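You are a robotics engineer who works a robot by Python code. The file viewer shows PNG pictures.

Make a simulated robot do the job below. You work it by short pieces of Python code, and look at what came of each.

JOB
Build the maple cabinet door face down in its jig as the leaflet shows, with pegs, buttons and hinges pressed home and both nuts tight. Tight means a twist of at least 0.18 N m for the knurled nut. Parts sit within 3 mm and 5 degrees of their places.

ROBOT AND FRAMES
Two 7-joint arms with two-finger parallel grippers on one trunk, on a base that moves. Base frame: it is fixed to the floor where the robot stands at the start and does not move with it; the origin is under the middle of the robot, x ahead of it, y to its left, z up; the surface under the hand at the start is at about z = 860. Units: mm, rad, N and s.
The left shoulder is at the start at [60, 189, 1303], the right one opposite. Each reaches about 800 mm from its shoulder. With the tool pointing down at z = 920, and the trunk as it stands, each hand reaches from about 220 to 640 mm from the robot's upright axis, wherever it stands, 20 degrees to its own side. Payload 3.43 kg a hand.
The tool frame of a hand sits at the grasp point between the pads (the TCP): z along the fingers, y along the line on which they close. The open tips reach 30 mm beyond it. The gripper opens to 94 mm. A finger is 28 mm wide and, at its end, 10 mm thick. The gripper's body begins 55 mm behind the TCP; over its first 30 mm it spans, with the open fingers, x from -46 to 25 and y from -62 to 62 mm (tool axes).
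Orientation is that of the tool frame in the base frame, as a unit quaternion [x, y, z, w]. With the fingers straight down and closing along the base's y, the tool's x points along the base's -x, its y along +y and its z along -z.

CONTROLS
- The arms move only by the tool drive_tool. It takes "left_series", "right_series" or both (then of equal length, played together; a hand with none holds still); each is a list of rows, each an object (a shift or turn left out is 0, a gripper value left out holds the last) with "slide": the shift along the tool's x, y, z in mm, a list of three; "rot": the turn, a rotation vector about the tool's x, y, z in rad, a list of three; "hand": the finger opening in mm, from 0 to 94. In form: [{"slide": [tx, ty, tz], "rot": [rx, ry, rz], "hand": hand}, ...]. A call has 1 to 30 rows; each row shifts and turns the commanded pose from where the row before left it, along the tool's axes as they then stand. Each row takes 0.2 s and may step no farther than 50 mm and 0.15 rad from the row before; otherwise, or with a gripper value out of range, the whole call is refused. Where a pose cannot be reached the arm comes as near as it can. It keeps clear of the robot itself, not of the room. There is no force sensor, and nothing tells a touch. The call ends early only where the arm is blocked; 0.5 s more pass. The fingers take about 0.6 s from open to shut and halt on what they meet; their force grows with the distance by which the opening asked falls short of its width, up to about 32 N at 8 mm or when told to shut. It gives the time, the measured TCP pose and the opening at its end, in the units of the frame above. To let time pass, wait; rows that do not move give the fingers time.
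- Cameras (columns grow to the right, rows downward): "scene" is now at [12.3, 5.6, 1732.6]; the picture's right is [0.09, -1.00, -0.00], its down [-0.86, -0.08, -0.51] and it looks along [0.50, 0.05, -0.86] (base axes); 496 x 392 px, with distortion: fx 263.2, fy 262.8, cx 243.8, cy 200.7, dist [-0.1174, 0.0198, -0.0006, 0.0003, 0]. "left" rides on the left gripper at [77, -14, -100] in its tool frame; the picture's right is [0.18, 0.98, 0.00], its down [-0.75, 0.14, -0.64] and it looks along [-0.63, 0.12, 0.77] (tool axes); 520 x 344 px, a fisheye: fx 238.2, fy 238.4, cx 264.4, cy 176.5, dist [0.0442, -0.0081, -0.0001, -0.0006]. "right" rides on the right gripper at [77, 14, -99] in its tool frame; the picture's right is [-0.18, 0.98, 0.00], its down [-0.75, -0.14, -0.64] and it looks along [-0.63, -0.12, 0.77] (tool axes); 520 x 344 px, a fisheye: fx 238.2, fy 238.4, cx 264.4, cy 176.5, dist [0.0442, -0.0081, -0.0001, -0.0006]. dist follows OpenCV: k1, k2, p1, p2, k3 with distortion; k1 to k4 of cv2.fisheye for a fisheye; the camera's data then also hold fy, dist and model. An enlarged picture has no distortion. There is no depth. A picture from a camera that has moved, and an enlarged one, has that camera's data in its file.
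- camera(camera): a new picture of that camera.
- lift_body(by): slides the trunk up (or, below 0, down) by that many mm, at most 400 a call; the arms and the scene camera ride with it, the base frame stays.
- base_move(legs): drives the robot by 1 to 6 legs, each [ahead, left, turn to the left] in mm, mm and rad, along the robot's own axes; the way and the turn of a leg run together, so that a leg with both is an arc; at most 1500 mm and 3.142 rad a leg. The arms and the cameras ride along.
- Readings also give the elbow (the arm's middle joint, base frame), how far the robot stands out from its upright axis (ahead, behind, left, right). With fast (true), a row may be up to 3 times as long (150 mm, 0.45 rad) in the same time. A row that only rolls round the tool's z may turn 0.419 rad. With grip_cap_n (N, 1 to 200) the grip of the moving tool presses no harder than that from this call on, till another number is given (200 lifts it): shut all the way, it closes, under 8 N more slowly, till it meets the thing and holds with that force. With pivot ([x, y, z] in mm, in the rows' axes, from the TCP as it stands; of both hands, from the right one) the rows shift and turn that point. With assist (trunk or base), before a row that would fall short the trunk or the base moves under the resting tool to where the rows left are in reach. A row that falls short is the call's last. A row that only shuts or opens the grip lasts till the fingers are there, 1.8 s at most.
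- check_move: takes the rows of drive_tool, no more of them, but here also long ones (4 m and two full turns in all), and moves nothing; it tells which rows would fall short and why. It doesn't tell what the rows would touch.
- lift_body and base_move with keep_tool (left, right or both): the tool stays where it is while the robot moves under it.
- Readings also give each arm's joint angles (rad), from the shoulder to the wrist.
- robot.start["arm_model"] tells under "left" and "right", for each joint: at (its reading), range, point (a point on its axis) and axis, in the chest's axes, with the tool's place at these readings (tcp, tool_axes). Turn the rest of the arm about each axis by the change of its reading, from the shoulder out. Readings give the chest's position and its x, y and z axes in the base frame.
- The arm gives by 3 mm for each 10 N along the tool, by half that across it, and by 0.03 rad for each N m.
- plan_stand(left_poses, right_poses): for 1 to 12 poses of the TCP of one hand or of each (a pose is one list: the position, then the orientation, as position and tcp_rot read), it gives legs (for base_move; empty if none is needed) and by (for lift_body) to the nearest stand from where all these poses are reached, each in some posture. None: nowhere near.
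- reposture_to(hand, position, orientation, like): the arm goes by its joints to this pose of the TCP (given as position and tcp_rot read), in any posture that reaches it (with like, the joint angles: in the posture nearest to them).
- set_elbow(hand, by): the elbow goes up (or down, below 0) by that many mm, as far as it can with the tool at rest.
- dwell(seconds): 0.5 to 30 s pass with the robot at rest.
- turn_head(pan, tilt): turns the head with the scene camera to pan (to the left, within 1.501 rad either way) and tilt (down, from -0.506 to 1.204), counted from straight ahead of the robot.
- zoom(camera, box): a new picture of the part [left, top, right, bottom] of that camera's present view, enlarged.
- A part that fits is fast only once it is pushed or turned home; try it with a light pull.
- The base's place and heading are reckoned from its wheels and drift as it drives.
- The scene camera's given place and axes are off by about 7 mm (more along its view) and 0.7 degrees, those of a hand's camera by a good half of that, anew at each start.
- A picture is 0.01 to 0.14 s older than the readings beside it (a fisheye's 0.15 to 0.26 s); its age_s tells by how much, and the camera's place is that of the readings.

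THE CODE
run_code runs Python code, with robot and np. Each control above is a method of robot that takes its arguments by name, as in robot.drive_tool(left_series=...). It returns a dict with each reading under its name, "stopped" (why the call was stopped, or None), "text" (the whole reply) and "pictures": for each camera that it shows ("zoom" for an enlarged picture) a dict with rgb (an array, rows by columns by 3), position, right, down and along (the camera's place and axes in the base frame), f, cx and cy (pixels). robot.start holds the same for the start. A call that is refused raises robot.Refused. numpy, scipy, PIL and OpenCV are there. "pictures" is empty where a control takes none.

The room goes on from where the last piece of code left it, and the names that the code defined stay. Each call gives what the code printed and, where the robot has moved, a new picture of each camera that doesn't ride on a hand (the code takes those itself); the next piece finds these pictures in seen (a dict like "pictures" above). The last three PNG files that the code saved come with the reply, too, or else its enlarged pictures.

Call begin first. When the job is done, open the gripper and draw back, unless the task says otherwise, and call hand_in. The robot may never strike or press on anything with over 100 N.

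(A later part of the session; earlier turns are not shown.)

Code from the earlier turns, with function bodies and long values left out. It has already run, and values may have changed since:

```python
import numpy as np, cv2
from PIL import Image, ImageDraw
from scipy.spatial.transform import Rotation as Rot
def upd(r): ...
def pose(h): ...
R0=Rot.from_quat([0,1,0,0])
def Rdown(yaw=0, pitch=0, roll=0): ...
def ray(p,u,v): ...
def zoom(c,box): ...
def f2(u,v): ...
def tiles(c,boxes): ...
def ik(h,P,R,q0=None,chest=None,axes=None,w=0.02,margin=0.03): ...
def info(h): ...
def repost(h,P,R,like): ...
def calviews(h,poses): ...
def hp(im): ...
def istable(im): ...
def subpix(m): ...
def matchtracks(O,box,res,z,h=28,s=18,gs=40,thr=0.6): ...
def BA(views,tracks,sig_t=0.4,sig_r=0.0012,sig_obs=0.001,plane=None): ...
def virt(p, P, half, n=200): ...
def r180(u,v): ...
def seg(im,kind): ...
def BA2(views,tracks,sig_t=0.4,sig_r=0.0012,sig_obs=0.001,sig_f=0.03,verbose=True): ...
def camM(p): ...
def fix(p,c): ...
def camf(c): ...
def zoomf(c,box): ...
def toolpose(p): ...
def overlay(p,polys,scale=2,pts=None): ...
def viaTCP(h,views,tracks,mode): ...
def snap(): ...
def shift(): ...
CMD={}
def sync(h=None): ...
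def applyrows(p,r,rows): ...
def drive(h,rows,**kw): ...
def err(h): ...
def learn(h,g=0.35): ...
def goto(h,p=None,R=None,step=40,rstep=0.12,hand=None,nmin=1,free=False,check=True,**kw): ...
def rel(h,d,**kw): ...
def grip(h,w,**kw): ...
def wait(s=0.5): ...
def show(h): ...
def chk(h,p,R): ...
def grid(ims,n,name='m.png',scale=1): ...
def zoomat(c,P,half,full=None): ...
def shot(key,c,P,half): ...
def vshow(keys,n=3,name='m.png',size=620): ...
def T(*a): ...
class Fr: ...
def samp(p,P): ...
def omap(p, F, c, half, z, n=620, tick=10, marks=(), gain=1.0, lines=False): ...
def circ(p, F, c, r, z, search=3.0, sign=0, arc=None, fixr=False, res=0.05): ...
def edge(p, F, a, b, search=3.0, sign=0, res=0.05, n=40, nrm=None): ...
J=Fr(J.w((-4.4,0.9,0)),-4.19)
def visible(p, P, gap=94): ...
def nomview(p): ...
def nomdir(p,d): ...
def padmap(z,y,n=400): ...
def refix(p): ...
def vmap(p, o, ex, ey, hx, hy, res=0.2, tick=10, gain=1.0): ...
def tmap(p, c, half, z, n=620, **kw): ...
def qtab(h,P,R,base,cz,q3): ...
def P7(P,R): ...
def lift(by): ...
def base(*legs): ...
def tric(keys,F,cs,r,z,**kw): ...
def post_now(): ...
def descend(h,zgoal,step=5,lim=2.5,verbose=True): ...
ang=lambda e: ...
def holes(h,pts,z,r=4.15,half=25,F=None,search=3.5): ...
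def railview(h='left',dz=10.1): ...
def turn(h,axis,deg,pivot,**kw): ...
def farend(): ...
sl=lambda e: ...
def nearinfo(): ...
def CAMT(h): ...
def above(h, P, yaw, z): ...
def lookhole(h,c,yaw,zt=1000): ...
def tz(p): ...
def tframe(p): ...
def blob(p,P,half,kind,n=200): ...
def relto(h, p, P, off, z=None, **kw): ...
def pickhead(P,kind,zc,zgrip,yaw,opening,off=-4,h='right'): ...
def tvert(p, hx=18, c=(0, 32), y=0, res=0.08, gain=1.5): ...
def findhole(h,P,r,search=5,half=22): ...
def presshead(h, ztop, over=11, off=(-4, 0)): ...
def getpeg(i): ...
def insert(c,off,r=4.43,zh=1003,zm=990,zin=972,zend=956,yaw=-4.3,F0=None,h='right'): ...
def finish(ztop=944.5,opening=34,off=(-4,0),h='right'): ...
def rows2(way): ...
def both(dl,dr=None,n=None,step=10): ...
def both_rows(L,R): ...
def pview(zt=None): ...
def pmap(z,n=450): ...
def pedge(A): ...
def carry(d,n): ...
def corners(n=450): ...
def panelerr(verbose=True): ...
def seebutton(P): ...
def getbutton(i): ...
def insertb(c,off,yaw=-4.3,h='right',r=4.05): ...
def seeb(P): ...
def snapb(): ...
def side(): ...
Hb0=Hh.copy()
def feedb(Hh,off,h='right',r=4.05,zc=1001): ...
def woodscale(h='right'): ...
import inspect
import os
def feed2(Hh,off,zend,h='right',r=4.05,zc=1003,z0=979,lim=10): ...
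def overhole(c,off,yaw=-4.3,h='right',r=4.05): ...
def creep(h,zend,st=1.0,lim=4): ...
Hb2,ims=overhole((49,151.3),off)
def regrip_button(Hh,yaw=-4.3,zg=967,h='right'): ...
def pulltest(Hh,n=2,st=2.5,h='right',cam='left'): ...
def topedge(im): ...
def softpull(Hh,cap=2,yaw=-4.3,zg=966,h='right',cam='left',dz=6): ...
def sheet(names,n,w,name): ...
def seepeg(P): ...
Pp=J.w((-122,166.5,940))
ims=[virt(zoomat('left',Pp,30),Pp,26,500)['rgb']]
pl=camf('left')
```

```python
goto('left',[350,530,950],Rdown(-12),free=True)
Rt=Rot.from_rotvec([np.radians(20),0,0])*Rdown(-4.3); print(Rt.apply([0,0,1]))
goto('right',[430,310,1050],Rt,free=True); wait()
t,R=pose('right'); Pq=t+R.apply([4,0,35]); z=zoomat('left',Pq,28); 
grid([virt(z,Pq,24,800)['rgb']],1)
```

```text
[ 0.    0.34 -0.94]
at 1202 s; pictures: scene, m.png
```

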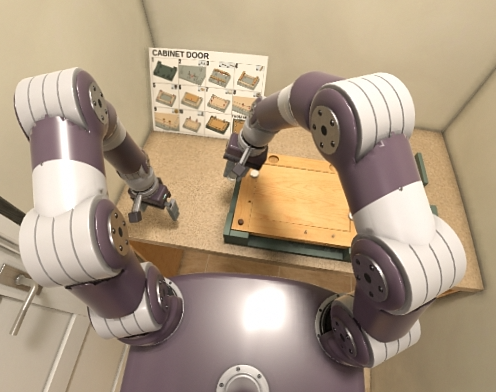

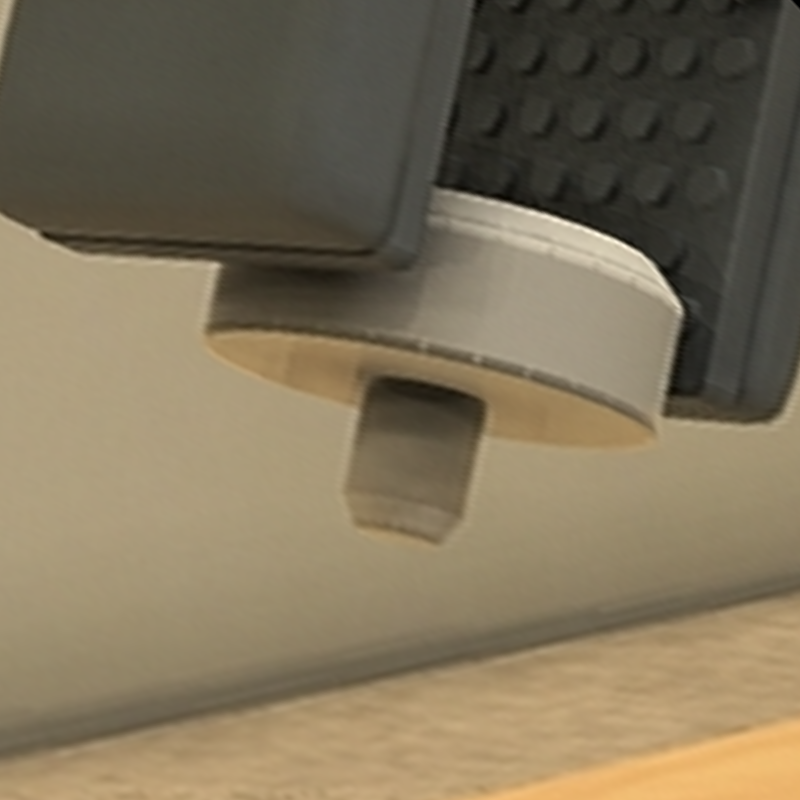

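```python
goto('right',[430,290,1030],Rdown(-4.3),free=True)
goto('left',[350,530,1000],Rdown(-12),free=True)
off=(-3.7,0.0)
Hb0,ims=overhole((-50.6,151.1),off)
rel('right',(0,0,979-CMD['right'][0][2]),step=4); wait()
creep('right',964,st=1.5,lim=3.5)
show('right'); info('right')
```

```text
right [ 407.1  265.5 1014. ] ypr [-4.24 -0.01 -0.23] gap 26.3 err [ 0.4  -0.45 -0.48] [-0.15  0.01  0.04] t 1205.1
   q [-0.546, 0.4, 0.494, 1.566, -0.003, 0.682, 0.616] elbow [235.6, 161.5, 1405.6] chest [-0.0, 247.4, 1189.7] out [462.0, 230.0, 350.0, 278.0]
hole [-5.37  1.27  4.05  0.    1.  ]
in J [-52.5  152.47 934.  ]
  hole [-4.61 -0.27  4.05  0.    1.  ]
  hole [-3.24  0.35  4.05  0.01  0.98]
  hole [-3.26  0.35  4.05  0.    0.98]
  hole [-4.34 -0.54  4.05  0.    1.  ]
  hole [-3.9  -0.15  4.05  0.    0.95]
[(978.6, 1.1), (977.3, 1.3), (975.7, 1.2), (975.0, 2.0), (972.4, 0.9), (971.9, 1.9), (970.1, 1.6), (968.2, 1.2), (968.1, 2.6), (968.1, 4.1)]
right [406.2 266.6 968.1] ypr [-4.24 -0.47 -0.21] gap 26.3 err [ 1.74 -0.68  4.1 ] [-0.17 -0.45  0.04] t 1222.9
   q [-0.553, 0.482, 0.545, 1.545, -0.01, 0.567, 0.628] elbow [253.0, 173.8, 1383.9] chest [2.7, 245.9, 1187.9] out [459.0, 230.0, 349.0, 279.0]
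at 1223 s; pictures: scene, 2726_zoom.png, 2730_zoom.png, 2734_zoom.png
```

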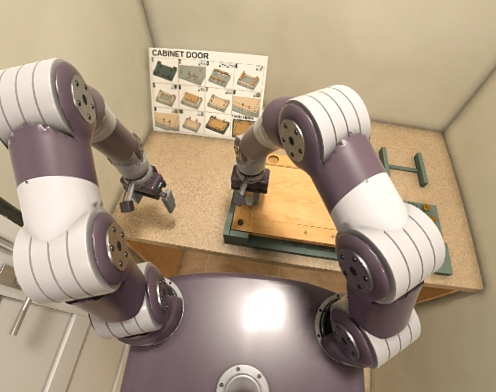

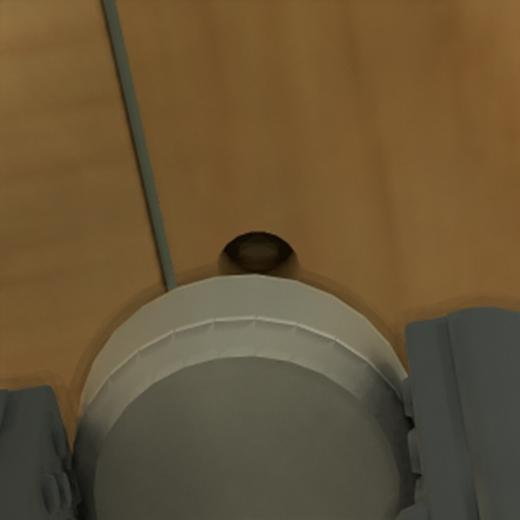

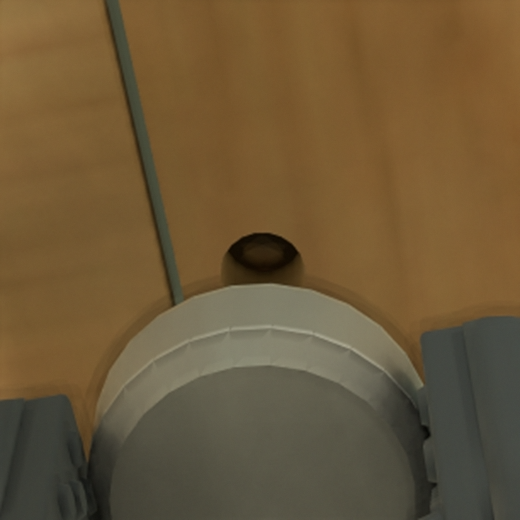

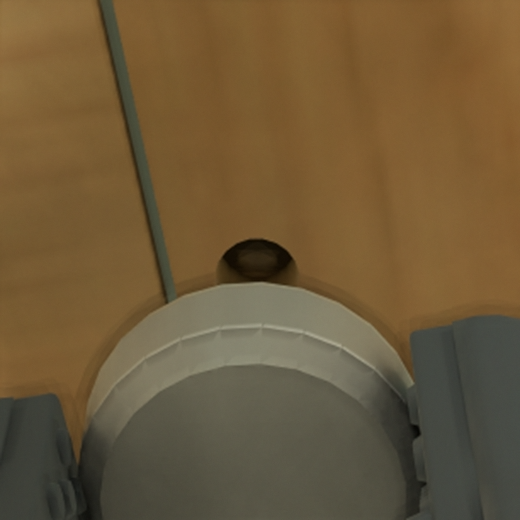

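```python
def piv(h,off):
    p,r=CMD[h]; return p+r.apply([-off[0],off[1],0])
log=[]
for d in [-30]*4+[60]*2+[30]*6+[20]:
    turn('right',[0,0,1],d,piv('right',off),rstep=0.12); wait(); e,a=err('right'); y=(CMD['right'][1]*R0.inv()).as_euler('ZYX',degrees=True)[0]
    print(round(y),pose('right')[0][2],e,a)
    if abs(a[2])>1.5 or np.hypot(e[0],e[1])>4: break
info('right')
```

```text
-34 967.2 [-1.33  0.43  3.2 ] [ 0.07 -0.04  0.31]
-64 967.5 [-0.78  0.88  3.5 ] [ 0.13 -0.13  0.01]
  note: off by [0.   0.94 4.8 ] [ 0.24 -0.17  0.23]
-94 968.8 [0.   0.84 4.8 ] [ 0.31 -0.25 -0.02]
  note: off by [2.01 0.01 3.6 ] [ 0.38 -0.62  0.38]
-124 967.6 [2.11 0.01 3.6 ] [ 0.38 -0.62 -0.03]
  note: off by [0.82 0.28 4.6 ] [-0.08 -0.27 -0.4 ]
-64 968.6 [0.72 0.28 4.6 ] [ 0.01 -0.33 -0.14]
  note: off by [-2.26 -0.38  3.6 ] [-0.15 -0.11 -0.31]
-4 967.6 [-2.26 -0.28  3.6 ] [-0.15 -0.11 -0.19]
26 966.4 [-2.41 -1.96  2.4 ] [-0.15 -0.01 -0.18]
56 966.5 [-0.66 -1.61  2.5 ] [-0.11  0.12  0.07]
86 966.3 [-0.05 -2.04  2.3 ] [-0.24  0.01 -0.02]
  note: off by [ 1.03 -1.59  3.8 ] [-0.18 -0.38 -0.4 ]
116 967.8 [ 0.93 -1.59  3.8 ] [-0.09 -0.44 -0.14]
146 966.1 [1.38 0.36 2.1 ] [-0.2  -0.4  -0.16]
176 966.5 [-1.28 -0.63  2.5 ] [-0.08 -0.11 -0.08]
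-164 965.8 [-0.11 -1.55  1.8 ] [0.02 0.1  0.02]
   q [-0.559, 0.464, 0.559, 1.564, 0.005, 0.555, -2.868] elbow [247.1, 176.0, 1381.9] chest [-0.2, 247.2, 1188.9] out [500.0, 230.0, 349.0, 279.0]
at 1248 s; pictures: scene
```

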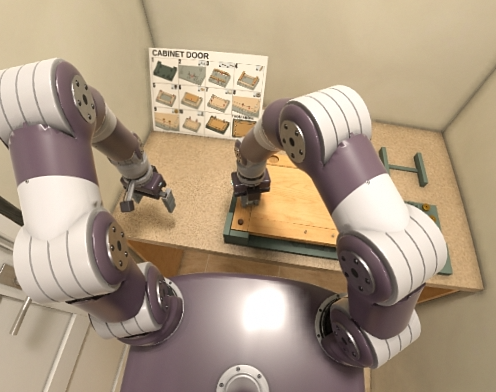

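```python
rel('right',(0,0,2.5),nmin=2); grip('right',40); wait(); rel('right',(0,0,30),step=10)
for d in (-70,-70,-60): turn('right',[0,0,1],d,piv('right',off),rstep=0.15,free=True)
wait(); show('right')
ims=softpull(Hb0,dz=8); grid(ims,3)
```

```text
right [402.6 266.8 998.4] ypr [-4.13 -0.23  0.01] gap 40.2 err [-0.88 -0.14  0.67] [ 0.02 -0.04  0.2 ] t 1257.5
[-5.31 -0.37 14.    0.    1.  ]
right [405.4 267.2 967.2] ypr [-4.24 -0.34  0.01] gap 27.0 err [-0.79  0.52  1.2 ] [ 0.05 -0.18  0.02] t 1264.9
right [406.4 267.4 970.6] ypr [-4.24 -0.35 -0.1 ] gap 27.0 err [0.21 0.72 0.6 ] [-0.07 -0.18  0.02] t 1266.6
right [406.6 267.7 973.4] ypr [-4.24 -0.34  0.01] gap 27.0 err [ 0.41  1.02 -0.6 ] [ 0.05 -0.18  0.02] t 1267.9
at 1268 s; pictures: scene, m.png
```

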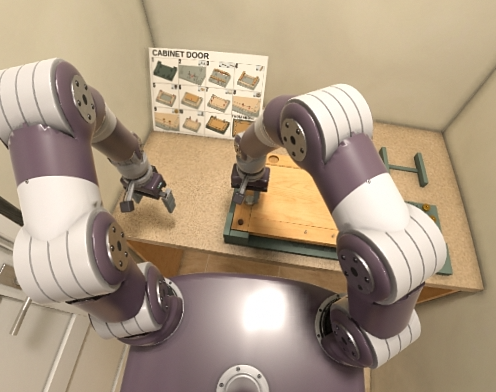

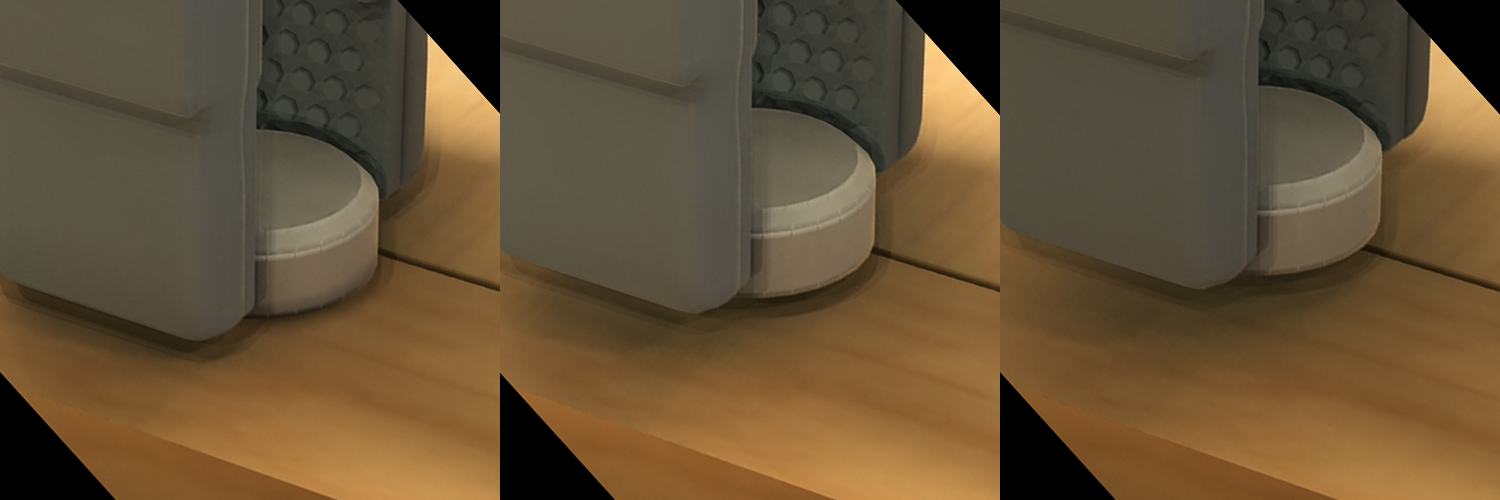

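```python
grip('right',0,grip_cap_n=200); wait()
Pb=np.r_[Hb0[:2],938]
def bgauge(Pb,cols=(290,320),cam='left'):
    im=virt(zoomat(cam,Pb,30),Pb,28,500)['rgb']; g=im[:,cols[0]:cols[1]].astype(float).mean(1).sum(1); d=np.gradient(g)
    i=60+np.argmax(d[60:160]); w=d[i-3:i+4].clip(0); return im,round(float((w*np.arange(i-3,i+4)).sum()/w.sum()),2)
def gtop(im,cols=(290,320)):
    g=im[:,cols[0]:cols[1]].astype(float).mean(1).sum(1); d=np.gradient(g); i=60+np.argmax(d[60:160]); w=d[i-3:i+4].clip(0); return round(float((w*np.arange(i-3,i+4)).sum()/w.sum()),2)
rest=gtop(ims[0]); print(rest,[gtop(i) for i in ims])
out=[]
for k in range(14):
    im,v=bgauge(Pb); hgt=(rest-v)*0.112/0.87; print(round(hgt,2),pose('right')[0][2],err('right')[0])
    if hgt<1.4: break
    rel('right',(0,0,-min(1.0,max(0.4,(hgt-1.2)/2))),nmin=2); wait()
out.append(im)
grip('right',36); wait(); im,v=bgauge(Pb); print('released',round((rest-v)*0.112/0.87,2)); out.append(im)
grid(out,2)
```

```text
134.08 [134.08, 113.34, 89.69]
6.08 973.6 [ 0.51  0.82 -0.4 ]
6.07 973.6 [0.51 0.82 0.6 ]
5.2 972.1 [ 0.41 -0.88  0.1 ]
3.51 971.3 [0.41 0.32 0.3 ]
2.75 969.2 [ 1.01  0.72 -0.8 ]
2.75 969.2 [ 1.01  0.72 -0.03]
1.47 969.3 [0.01 0.32 0.85]
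1.6 969.3 [0.01 0.32 1.25]
0.56 967.6 [ 0.51 -0.28 -0.05]
released -0.12
at 1279 s; pictures: scene, m.png
```

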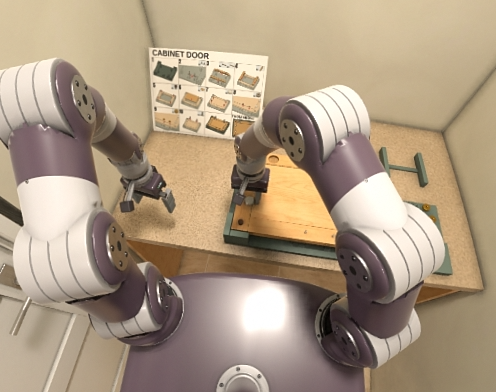

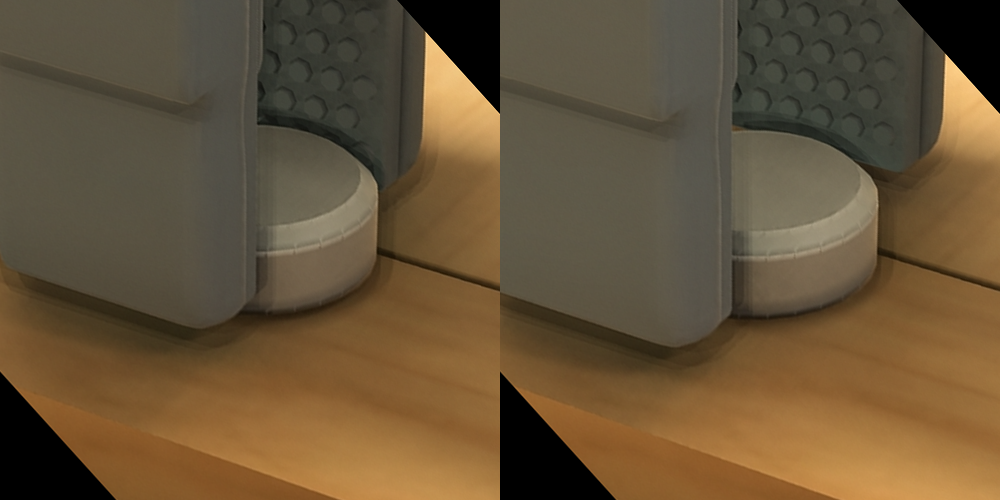

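```python
rel('right',(0,0,1020-CMD['right'][0][2]),step=15); grip('right',94); wait()
goto('left',[350,520,1070],Rdown(0),free=True)
ims=[]; CORN={}
for nm,c in [('NL',(-125,168)),('FL',(120,168)),('FR',(118,-170)),('NR',(-127,-170))]:
    P=J.w((c[0],c[1],934)); yaw={'NL':-4.3,'NR':-4.3,'FL':130,'FR':130}[nm]
    p,R=above('right',P,yaw,1020)
    if nm=='FL': goto('right',J.w((0,100,1020)),Rdown(60),free=True)
    if nm=='NR': goto('right',J.w((0,-150,1020)),Rdown(60),free=True)
    goto('right',p,R,free=True); wait()
    z=shot('c'+nm,'right',P,48); ims.append(omap(z,J,c,42,934,840,tick=10))
grid([ims[1],ims[2],ims[0],ims[3]],2)
```

```text
Traceback (most recent call last):
  File "code159", line 10, in <module>
    goto('right',p,R,free=True); wait()
    ~~~~^^^^^^^^^^^^^^^^^^^^^^^
RuntimeError: right hand would fall short: row 9, 10, 11 (row 9: joint 6 at its end (1 is at the shoulder); short by 13.0 mm and 0.105 rad; the last pose is in reach with the trunk moved by 100.0 mm; with assist the robot looks for a place from which the rows are in reach)
at 1286 s; pictures: scene, 2886_zoom.png
```

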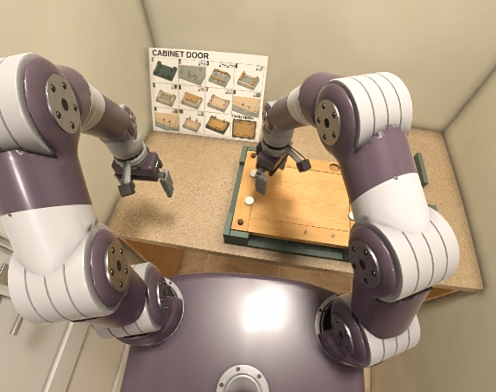

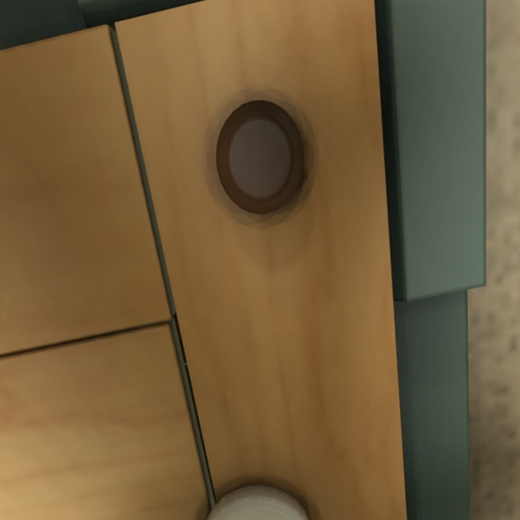

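```python
def look(nm,c,nad,yaw,z=1000):
    p,R=above('right',J.w((nad[0],nad[1],934)),yaw,z); goto('right',p,R,free=True); wait()
    zz=shot('c'+nm,'right',J.w((c[0],c[1],934)),50); return omap(zz,J,c,42,934,840,tick=10)
goto('right',J.w((0,60,1010)),Rdown(120),free=True)
goto('right',J.w((20,100,1010)),Rdown(176),free=True)
iFL=look('FL',(120,160),(146,160),176)
iFR=look('FR',(118,-165),(144,-165),176)
goto('right',J.w((0,-150,1010)),Rdown(90),free=True); goto('right',J.w((-40,-150,1010)),Rdown(0),free=True)
iNR=look('NR',(-122,-165),(-150,-165),-4.3)
iNL=look('NL',(-120,160),(-148,160),-4.3)
grid([iFL,iFR,iNL,iNR],2)
```

```text
Traceback (most recent call last):
  File "code160", line 8, in <module>
    iFR=look('FR',(118,-165),(144,-165),176)
  File "code160", line 3, in look
    p,R=above('right',J.w((nad[0],nad[1],934)),yaw,z); goto('right',p,R,free=True); wait()
                                                       ~~~~^^^^^^^^^^^^^^^^^^^^^^^
RuntimeError: right hand would fall short: row 7, 8, 9 (row 7: joint 7 at its end (1 is at the shoulder); short by 38.0 mm and 0.017 rad; another posture of the arm reaches the last pose; with assist the robot looks for a place from which the rows are in reach)
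at 1292 s; pictures: scene, 2899_zoom.png
```

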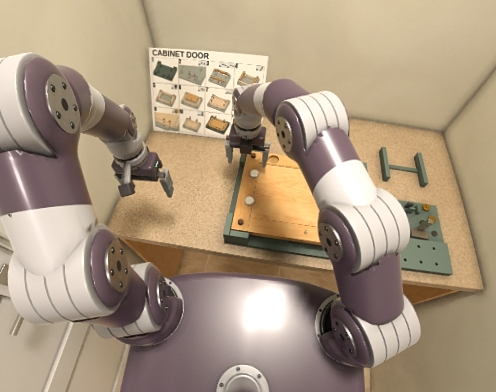

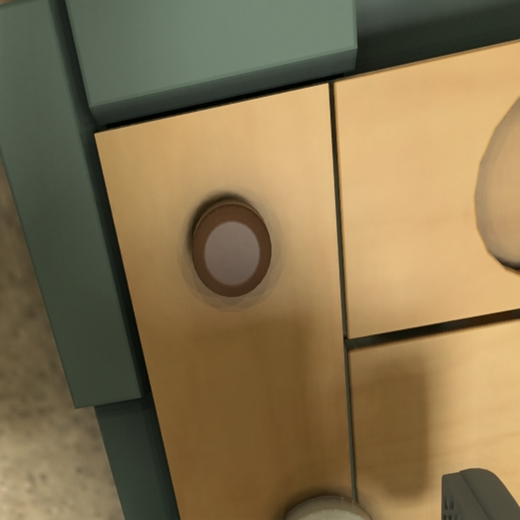

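```python
goto('right',J.w((20,0,1010)),Rdown(140),free=True)
iFR=look('FR',(118,-165),(144,-165),140)
goto('right',J.w((0,-150,1010)),Rdown(70),free=True); goto('right',J.w((-40,-150,1010)),Rdown(0),free=True)
iNR=look('NR',(-122,-165),(-150,-165),-4.3)
iNL=look('NL',(-120,160),(-148,160),-4.3)
grid([iFL,iFR,iNL,iNR],2)
```

```text
at 1306 s; pictures: scene, m.png
```

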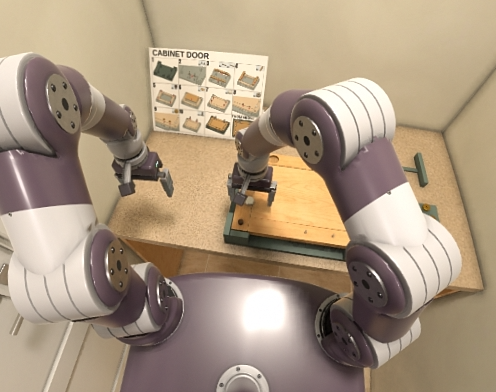

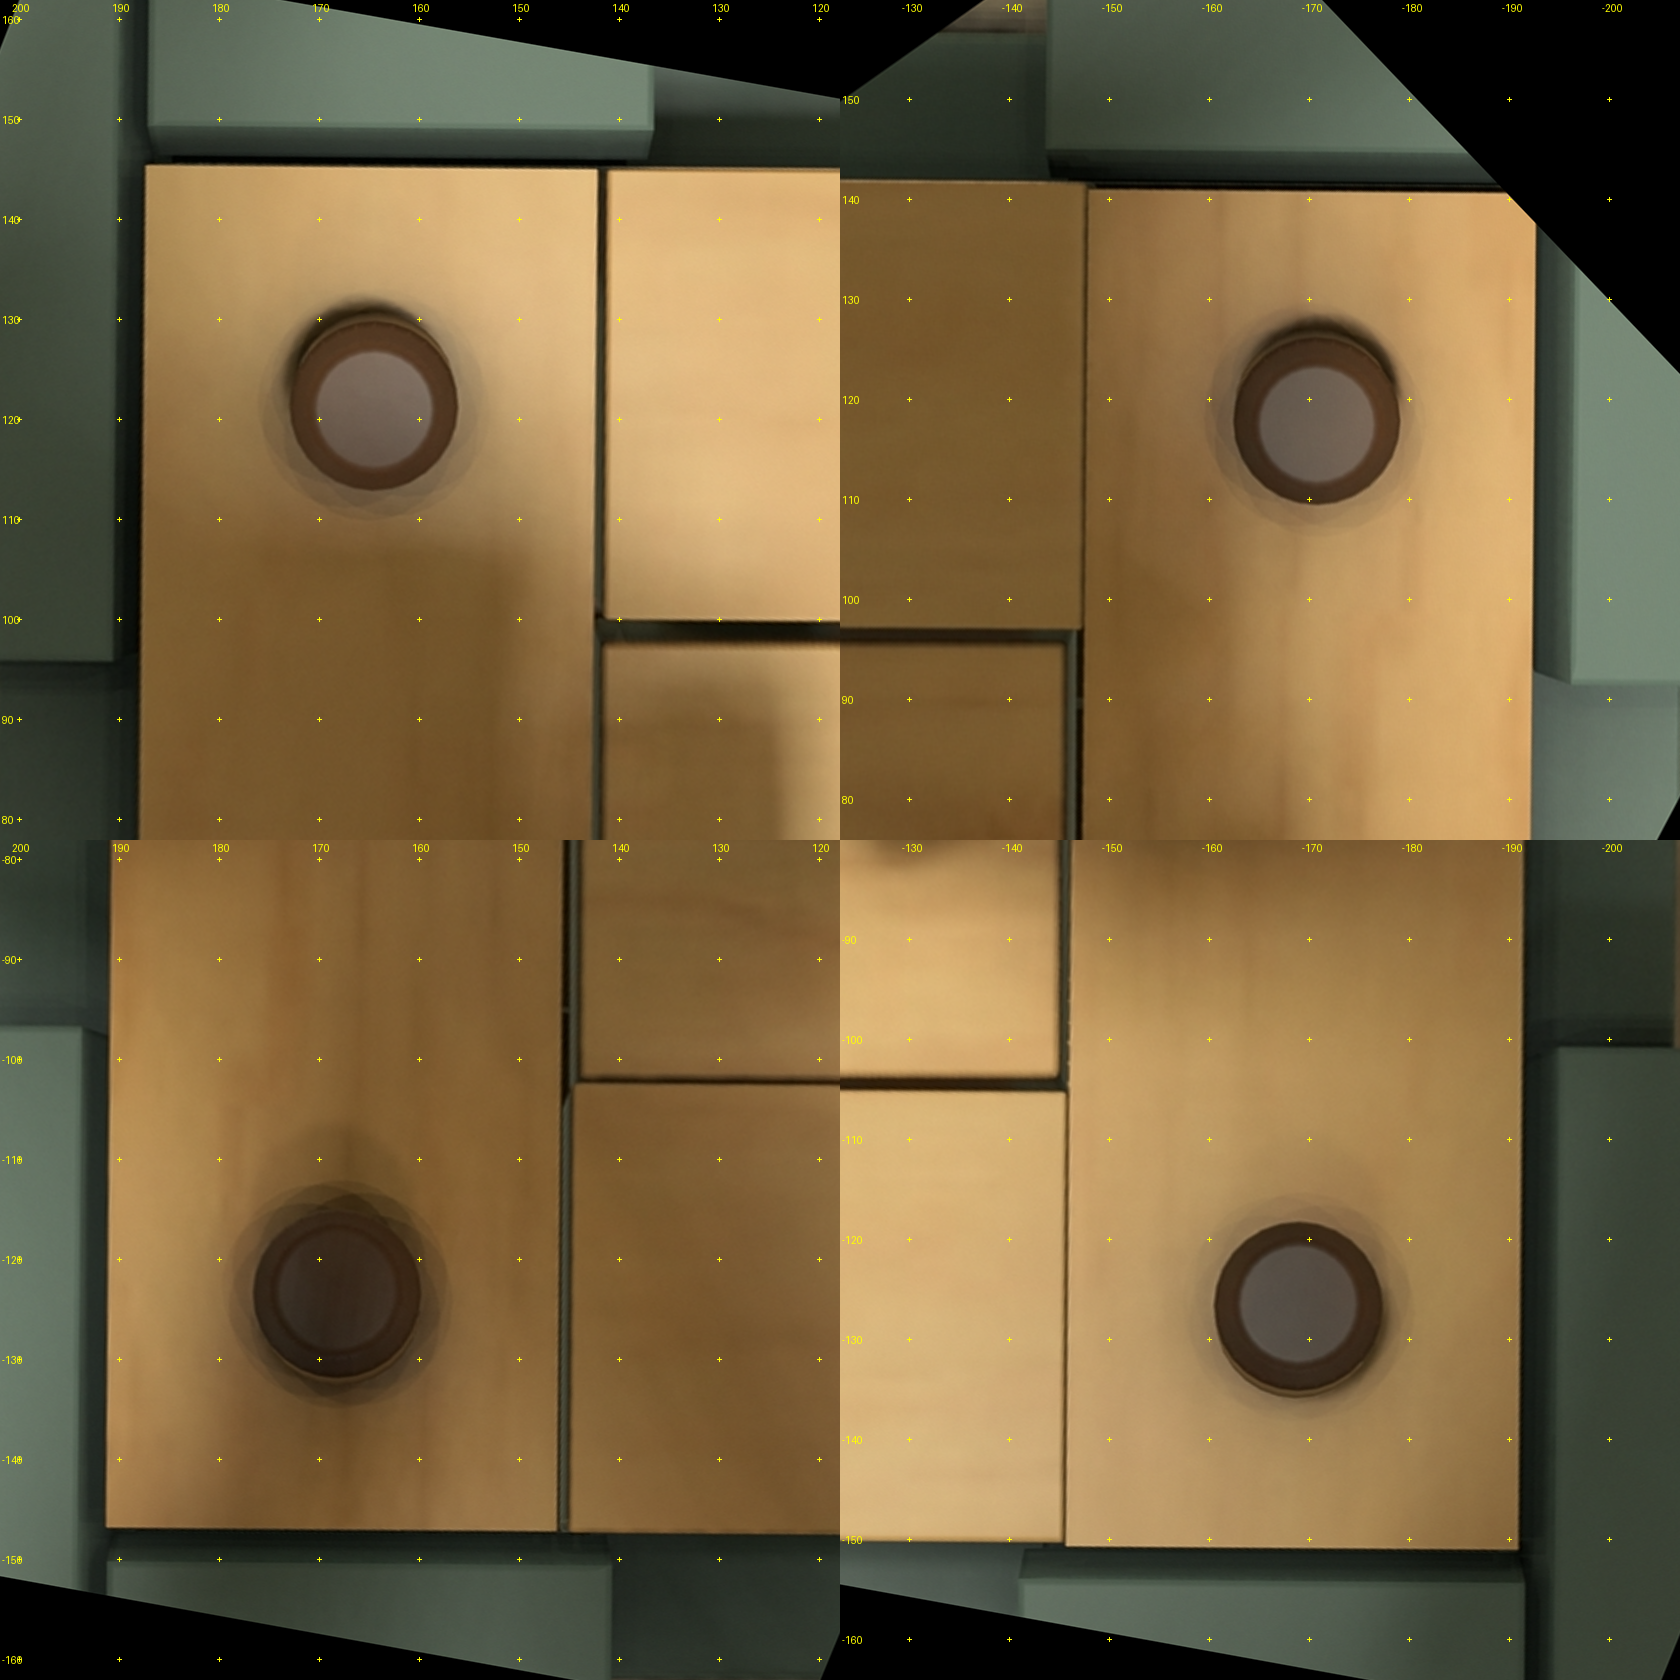

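```python
fs=sorted(os.listdir('pics'),key=lambda s:(int(s.split('_')[0]) if s.split('_')[0].isdigit() else -1))
sc=[f for f in fs if 'scene' in f and f.endswith('.png')]; print(len(sc))
sheet(sc[28:76:2],5,390,'m.png')
sheet(sc[76:116:2],5,390,'g.png')
```

```text
135
at 1306 s; pictures: m.png, g.png
```

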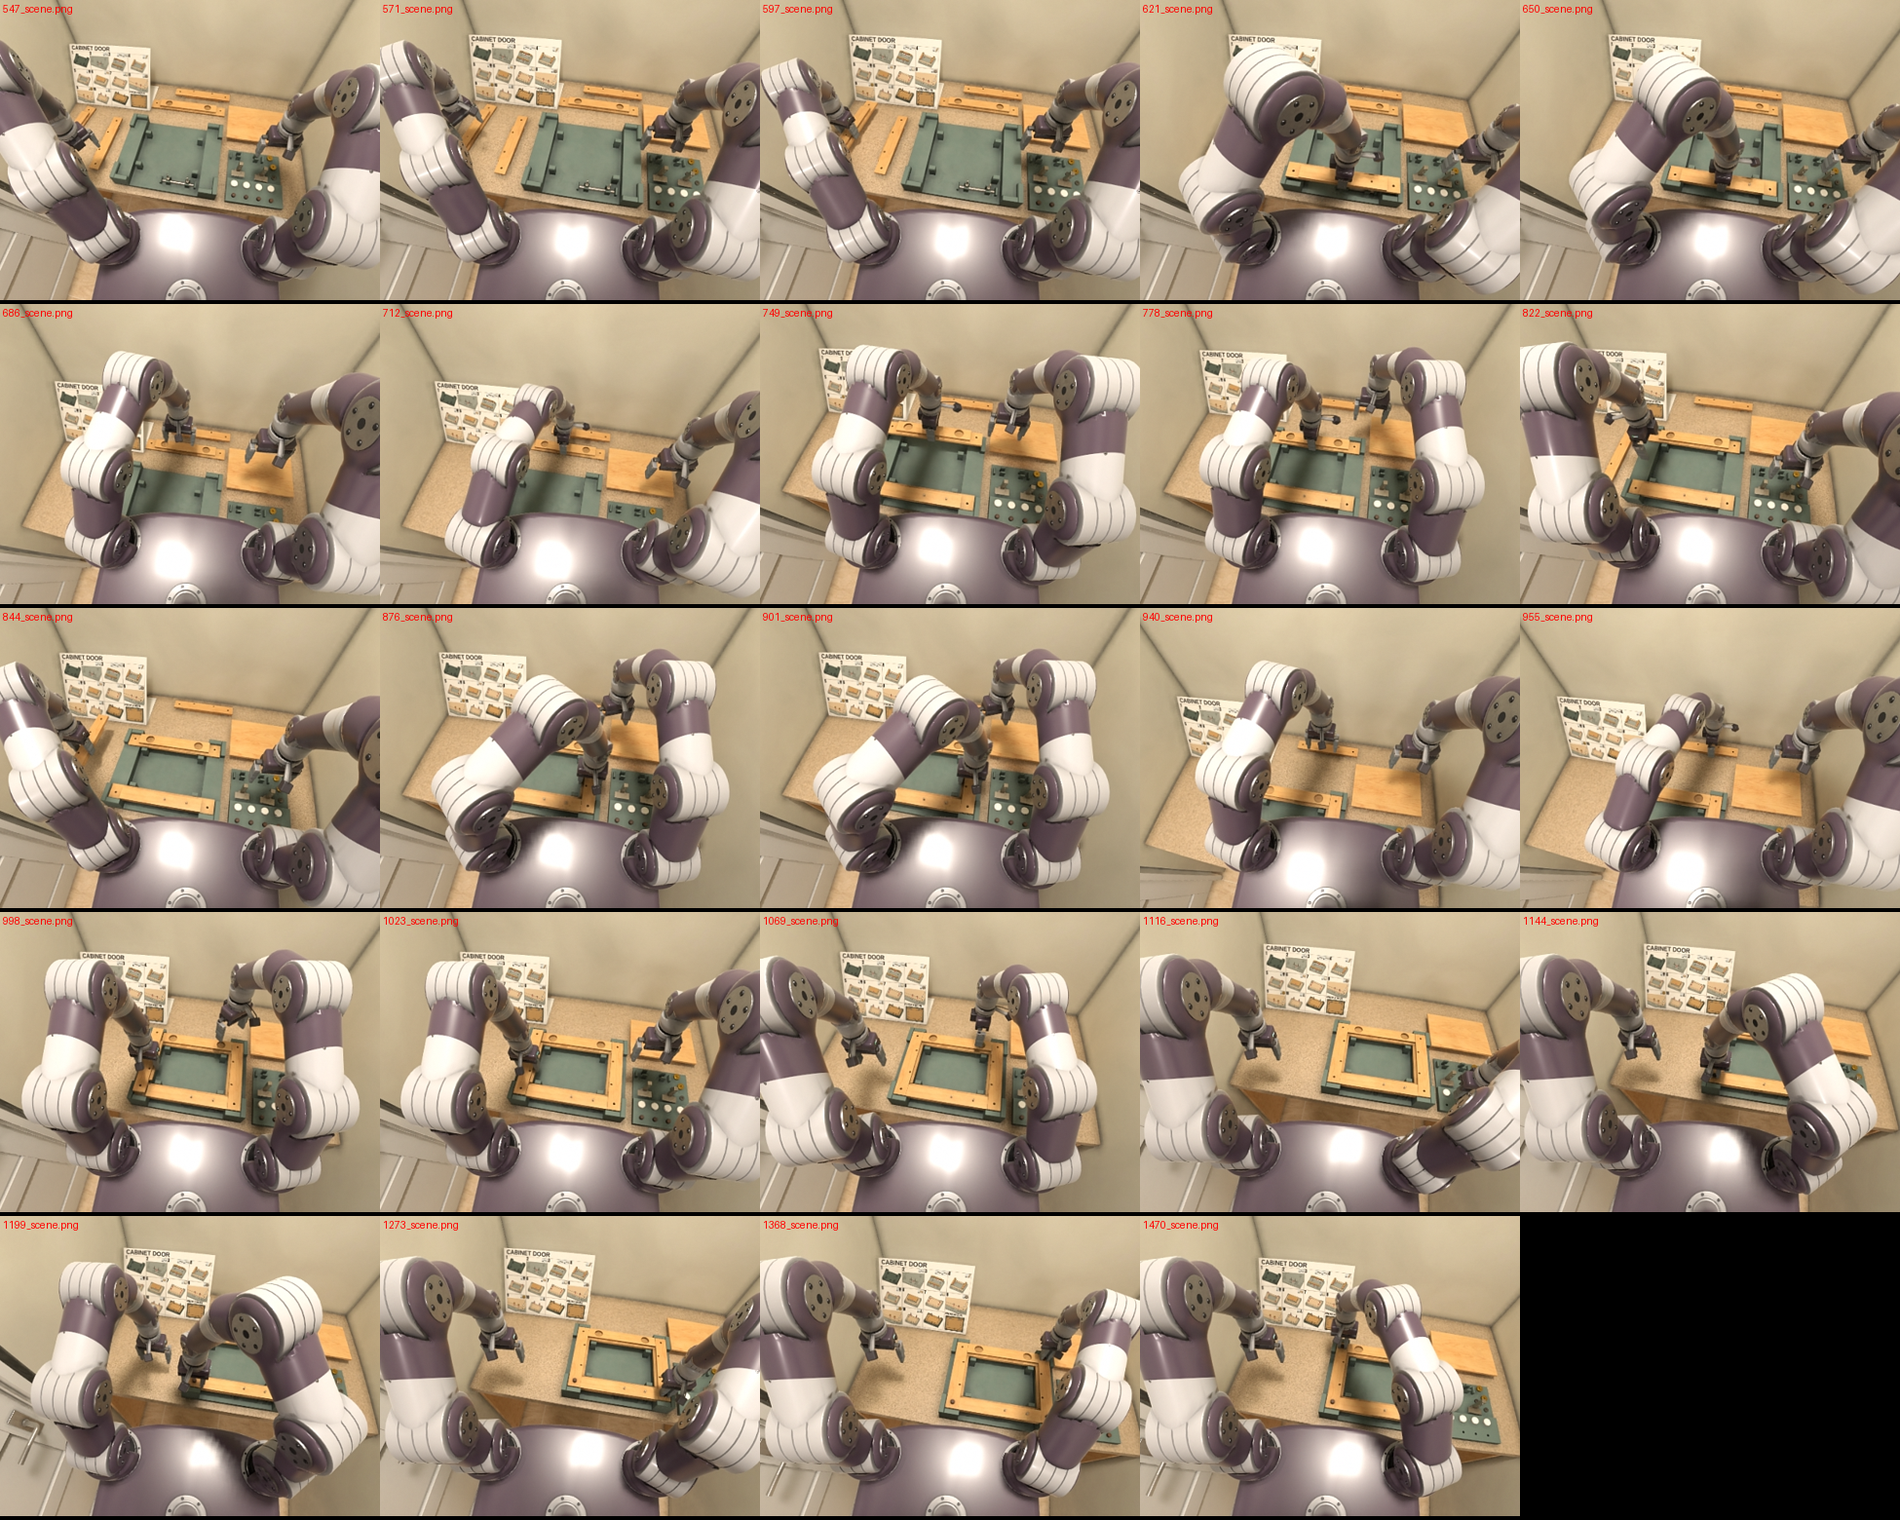

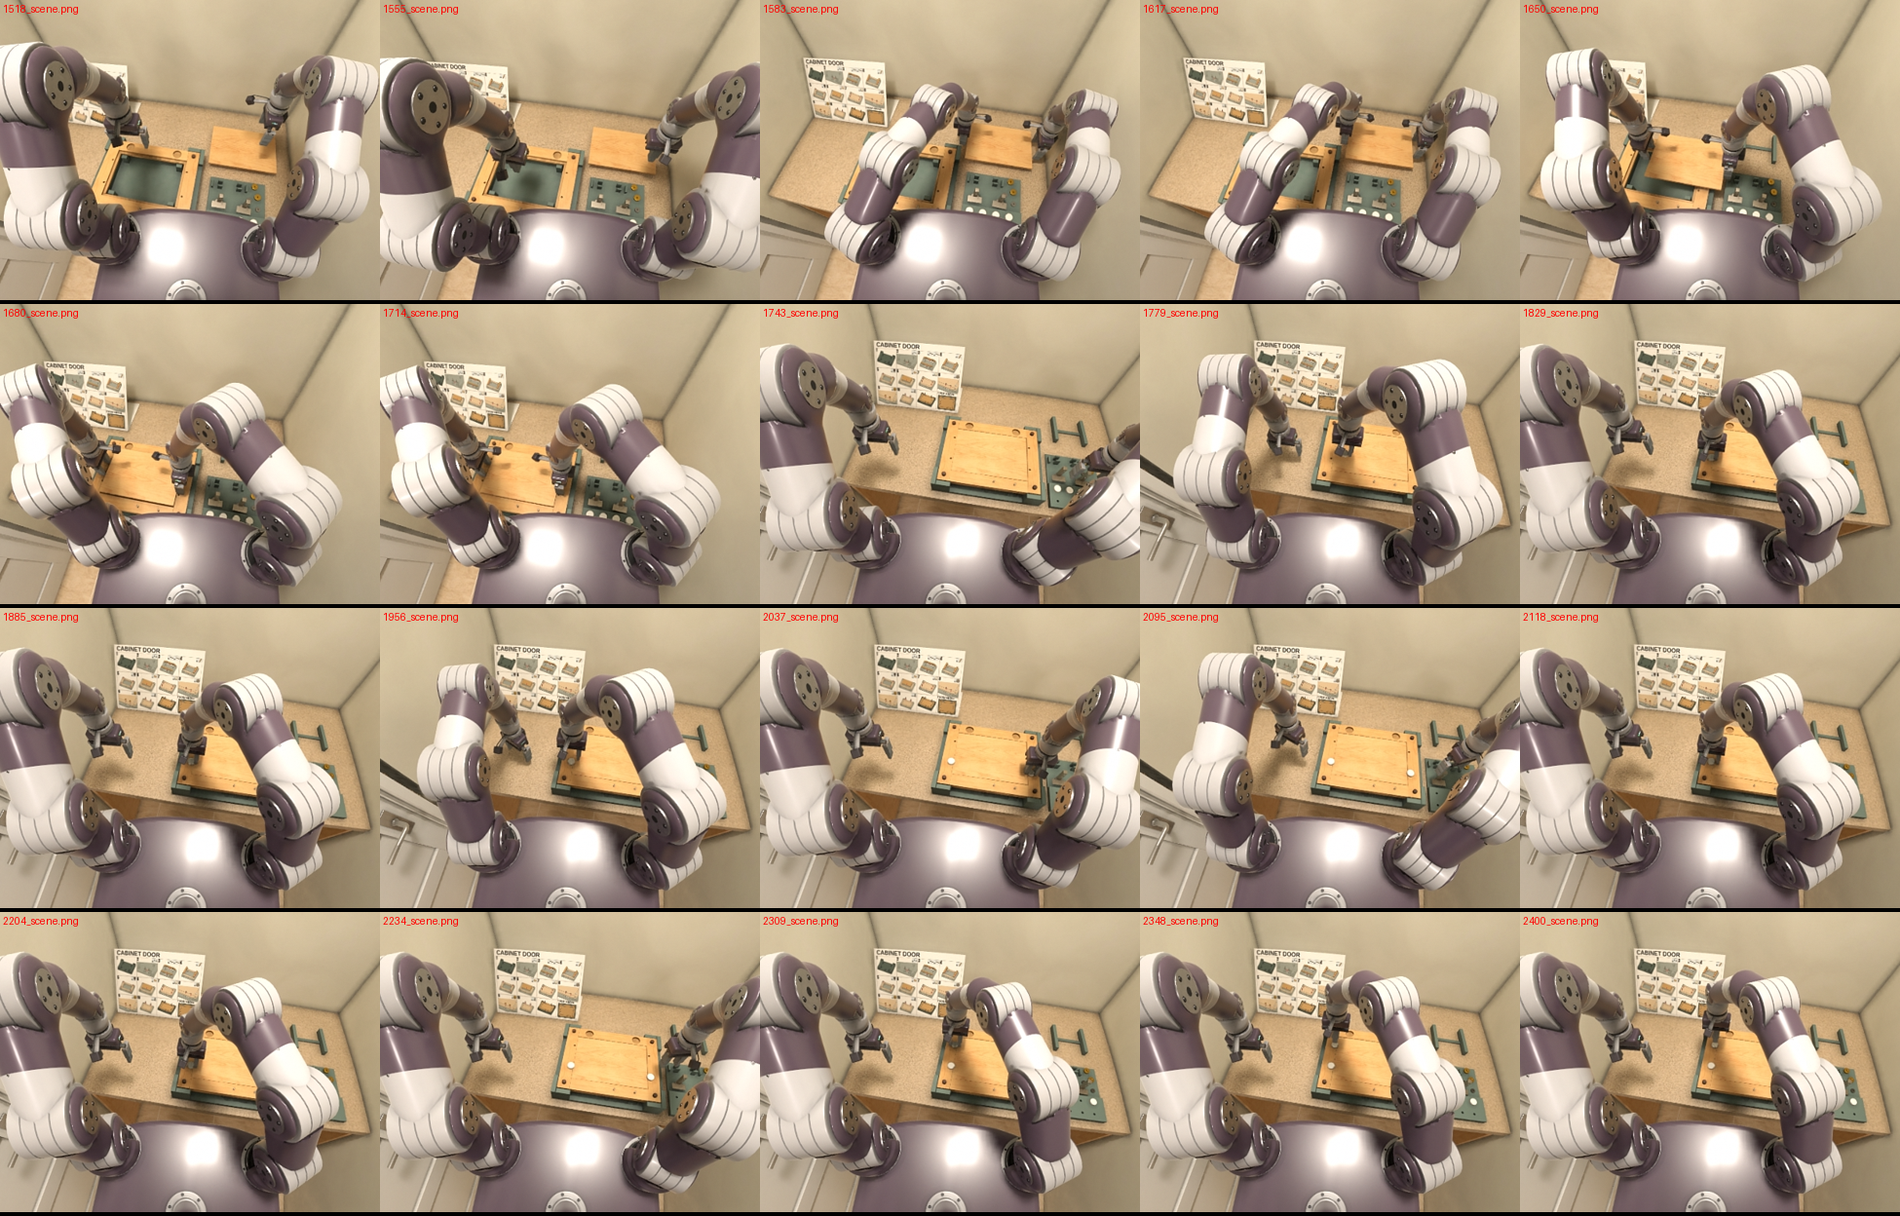

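```python
goto('right',np.r_[CMD['right'][0][:2],1030],free=True); goto('right',J.w((-25,-200,1030)),Rdown(0),free=True)
R=Rdown(-45,-25); print(R.apply([0,0,1]),R.apply([1,0,0]),R.apply([0,1,0]))
cam=np.array([394,496,968.]); p=cam-R.apply(CAMT('left')); print(p)
goto('left',[p[0],p[1]+20,1020],Rdown(-45),hand=10,free=True); info('left')
goto('left',[p[0],p[1]+10,990],R,free=True); info('left')
print(chk('left',p,R))
```

```text
[ 0.3  -0.3  -0.91] [-0.64  0.64 -0.42] [0.71 0.71 0.  ]
[489.58 421.18 909.18]
   q [0.024, 0.476, 0.435, 1.477, -0.002, 0.756, -0.803] elbow [279.5, 440.4, 1401.4] chest [1.3, 245.5, 1189.5] out [543.0, 230.0, 266.0, 393.0]
   q [0.166, 0.281, 0.775, 1.532, 0.904, 0.449, -1.752] elbow [257.2, 467.6, 1392.5] chest [-0.1, 246.9, 1188.5] out [522.0, 230.0, 307.0, 392.0]
every row is in reach
at 1313 s; pictures: scene
```

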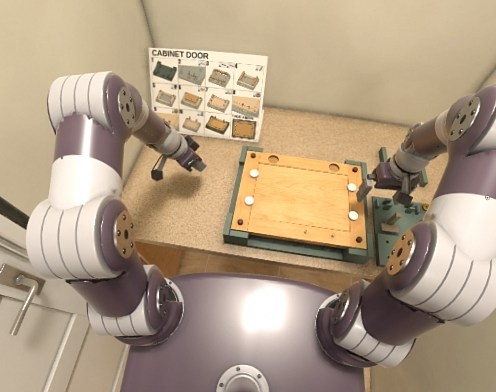

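```python
goto('left',p,R,step=15,free=True); wait(); show('left'); info('left')
pl=camf('left'); print(pl['position']); Image.fromarray(pl['rgb']).resize((1040,688),Image.BICUBIC).save('left.png')
ims=[]
for P in (np.r_[Hb0[:2],936],np.r_[Hb2[:2],936]):
    try:
        z=zoomat('left',P,26); ims.append(virt(z,P,24,960)['rgb'][200:760])
    except Exception as e: print(e)
grid(ims,1)
```

```text
left [490.5 422.4 908.6] ypr [-45.19 -24.81   0.2 ] gap 10.7 err [0.91 0.37 0.01] [ 0.19 -0.05 -0.06] t 1314.8
   q [0.14, 0.408, 1.002, 1.293, 1.143, 0.377, -1.988] elbow [284.7, 464.9, 1324.0] chest [0.4, 246.1, 1188.6] out [524.0, 230.0, 294.0, 393.0]
Traceback (most recent call last):
  File "code164", line 3, in <module>
    pl=camf('left'); print(pl['position']); Image.fromarray(pl['rgb']).resize((1040,688),Image.BICUBIC).save('left.png')
TypeError: 'numpy.ndarray' object is not callable
at 1315 s; pictures: scene
```

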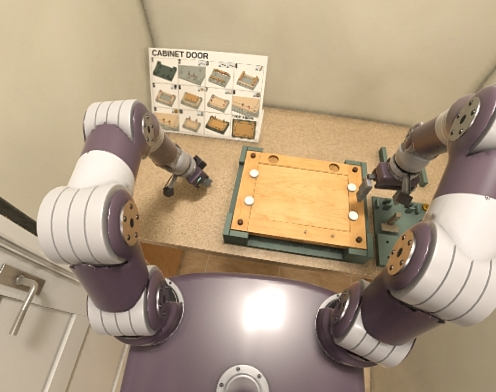

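```python
import dis
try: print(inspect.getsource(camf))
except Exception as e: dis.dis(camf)
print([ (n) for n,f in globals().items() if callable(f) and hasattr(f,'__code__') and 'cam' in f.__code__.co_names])
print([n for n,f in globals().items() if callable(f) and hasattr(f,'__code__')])
```

```text
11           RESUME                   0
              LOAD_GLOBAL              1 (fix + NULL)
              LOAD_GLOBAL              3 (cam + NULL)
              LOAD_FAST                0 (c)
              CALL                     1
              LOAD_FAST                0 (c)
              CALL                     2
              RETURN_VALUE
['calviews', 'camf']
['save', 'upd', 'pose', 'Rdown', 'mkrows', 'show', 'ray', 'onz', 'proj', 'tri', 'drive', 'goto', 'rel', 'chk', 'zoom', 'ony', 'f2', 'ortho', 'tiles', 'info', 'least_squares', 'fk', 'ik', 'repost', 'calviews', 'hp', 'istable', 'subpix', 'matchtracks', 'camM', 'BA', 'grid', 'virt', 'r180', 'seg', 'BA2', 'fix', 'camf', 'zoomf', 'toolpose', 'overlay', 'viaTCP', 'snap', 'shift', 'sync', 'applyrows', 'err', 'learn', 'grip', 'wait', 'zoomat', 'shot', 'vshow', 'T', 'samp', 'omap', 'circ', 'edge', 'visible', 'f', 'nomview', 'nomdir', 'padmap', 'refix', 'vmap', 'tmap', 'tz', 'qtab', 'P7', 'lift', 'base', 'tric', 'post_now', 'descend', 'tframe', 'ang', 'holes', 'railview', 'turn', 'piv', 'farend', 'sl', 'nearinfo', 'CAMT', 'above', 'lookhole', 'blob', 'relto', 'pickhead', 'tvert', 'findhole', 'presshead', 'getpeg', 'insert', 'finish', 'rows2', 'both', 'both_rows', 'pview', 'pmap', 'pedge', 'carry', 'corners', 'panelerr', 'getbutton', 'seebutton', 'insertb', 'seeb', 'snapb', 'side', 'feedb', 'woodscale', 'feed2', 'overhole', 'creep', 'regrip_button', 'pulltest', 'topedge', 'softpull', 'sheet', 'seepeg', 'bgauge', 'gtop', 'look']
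at 1315 s; pictures: none, as the robot has not moved
```

```python
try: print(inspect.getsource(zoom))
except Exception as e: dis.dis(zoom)
def cam(c):
    r=robot.camera(camera=c)
    try: upd(r)
    except Exception as e: print('upd',e)
    return r['pictures'][c]
pl=camf('left'); print(pl['position']); Image.fromarray(pl['rgb']).resize((1040,688),Image.BICUBIC).save('left.png')
ims=[]
for P in (np.r_[Hb0[:2],936],np.r_[Hb2[:2],936]):
    try:
        z=zoomat('left',P,26); ims.append(virt(z,P,24,960)['rgb'][200:760])
    except Exception as e: print(e)
grid(ims,1)
```

```text
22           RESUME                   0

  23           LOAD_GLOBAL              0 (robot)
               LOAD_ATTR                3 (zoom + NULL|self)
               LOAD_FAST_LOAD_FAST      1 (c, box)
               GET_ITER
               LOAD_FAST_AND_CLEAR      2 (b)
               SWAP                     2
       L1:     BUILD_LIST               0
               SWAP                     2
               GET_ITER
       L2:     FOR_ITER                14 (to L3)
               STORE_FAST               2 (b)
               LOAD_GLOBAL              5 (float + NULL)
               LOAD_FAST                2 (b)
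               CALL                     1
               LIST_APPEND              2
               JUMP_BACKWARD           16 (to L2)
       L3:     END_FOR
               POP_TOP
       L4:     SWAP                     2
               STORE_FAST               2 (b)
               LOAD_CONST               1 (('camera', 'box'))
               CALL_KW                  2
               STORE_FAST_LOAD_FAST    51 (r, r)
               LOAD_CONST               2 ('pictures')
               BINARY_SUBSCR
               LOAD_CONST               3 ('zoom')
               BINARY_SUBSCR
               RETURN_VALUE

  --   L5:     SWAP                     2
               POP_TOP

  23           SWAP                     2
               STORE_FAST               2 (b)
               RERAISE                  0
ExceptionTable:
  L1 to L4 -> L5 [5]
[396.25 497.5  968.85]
at 1315 s; pictures: left.png, m.png
```

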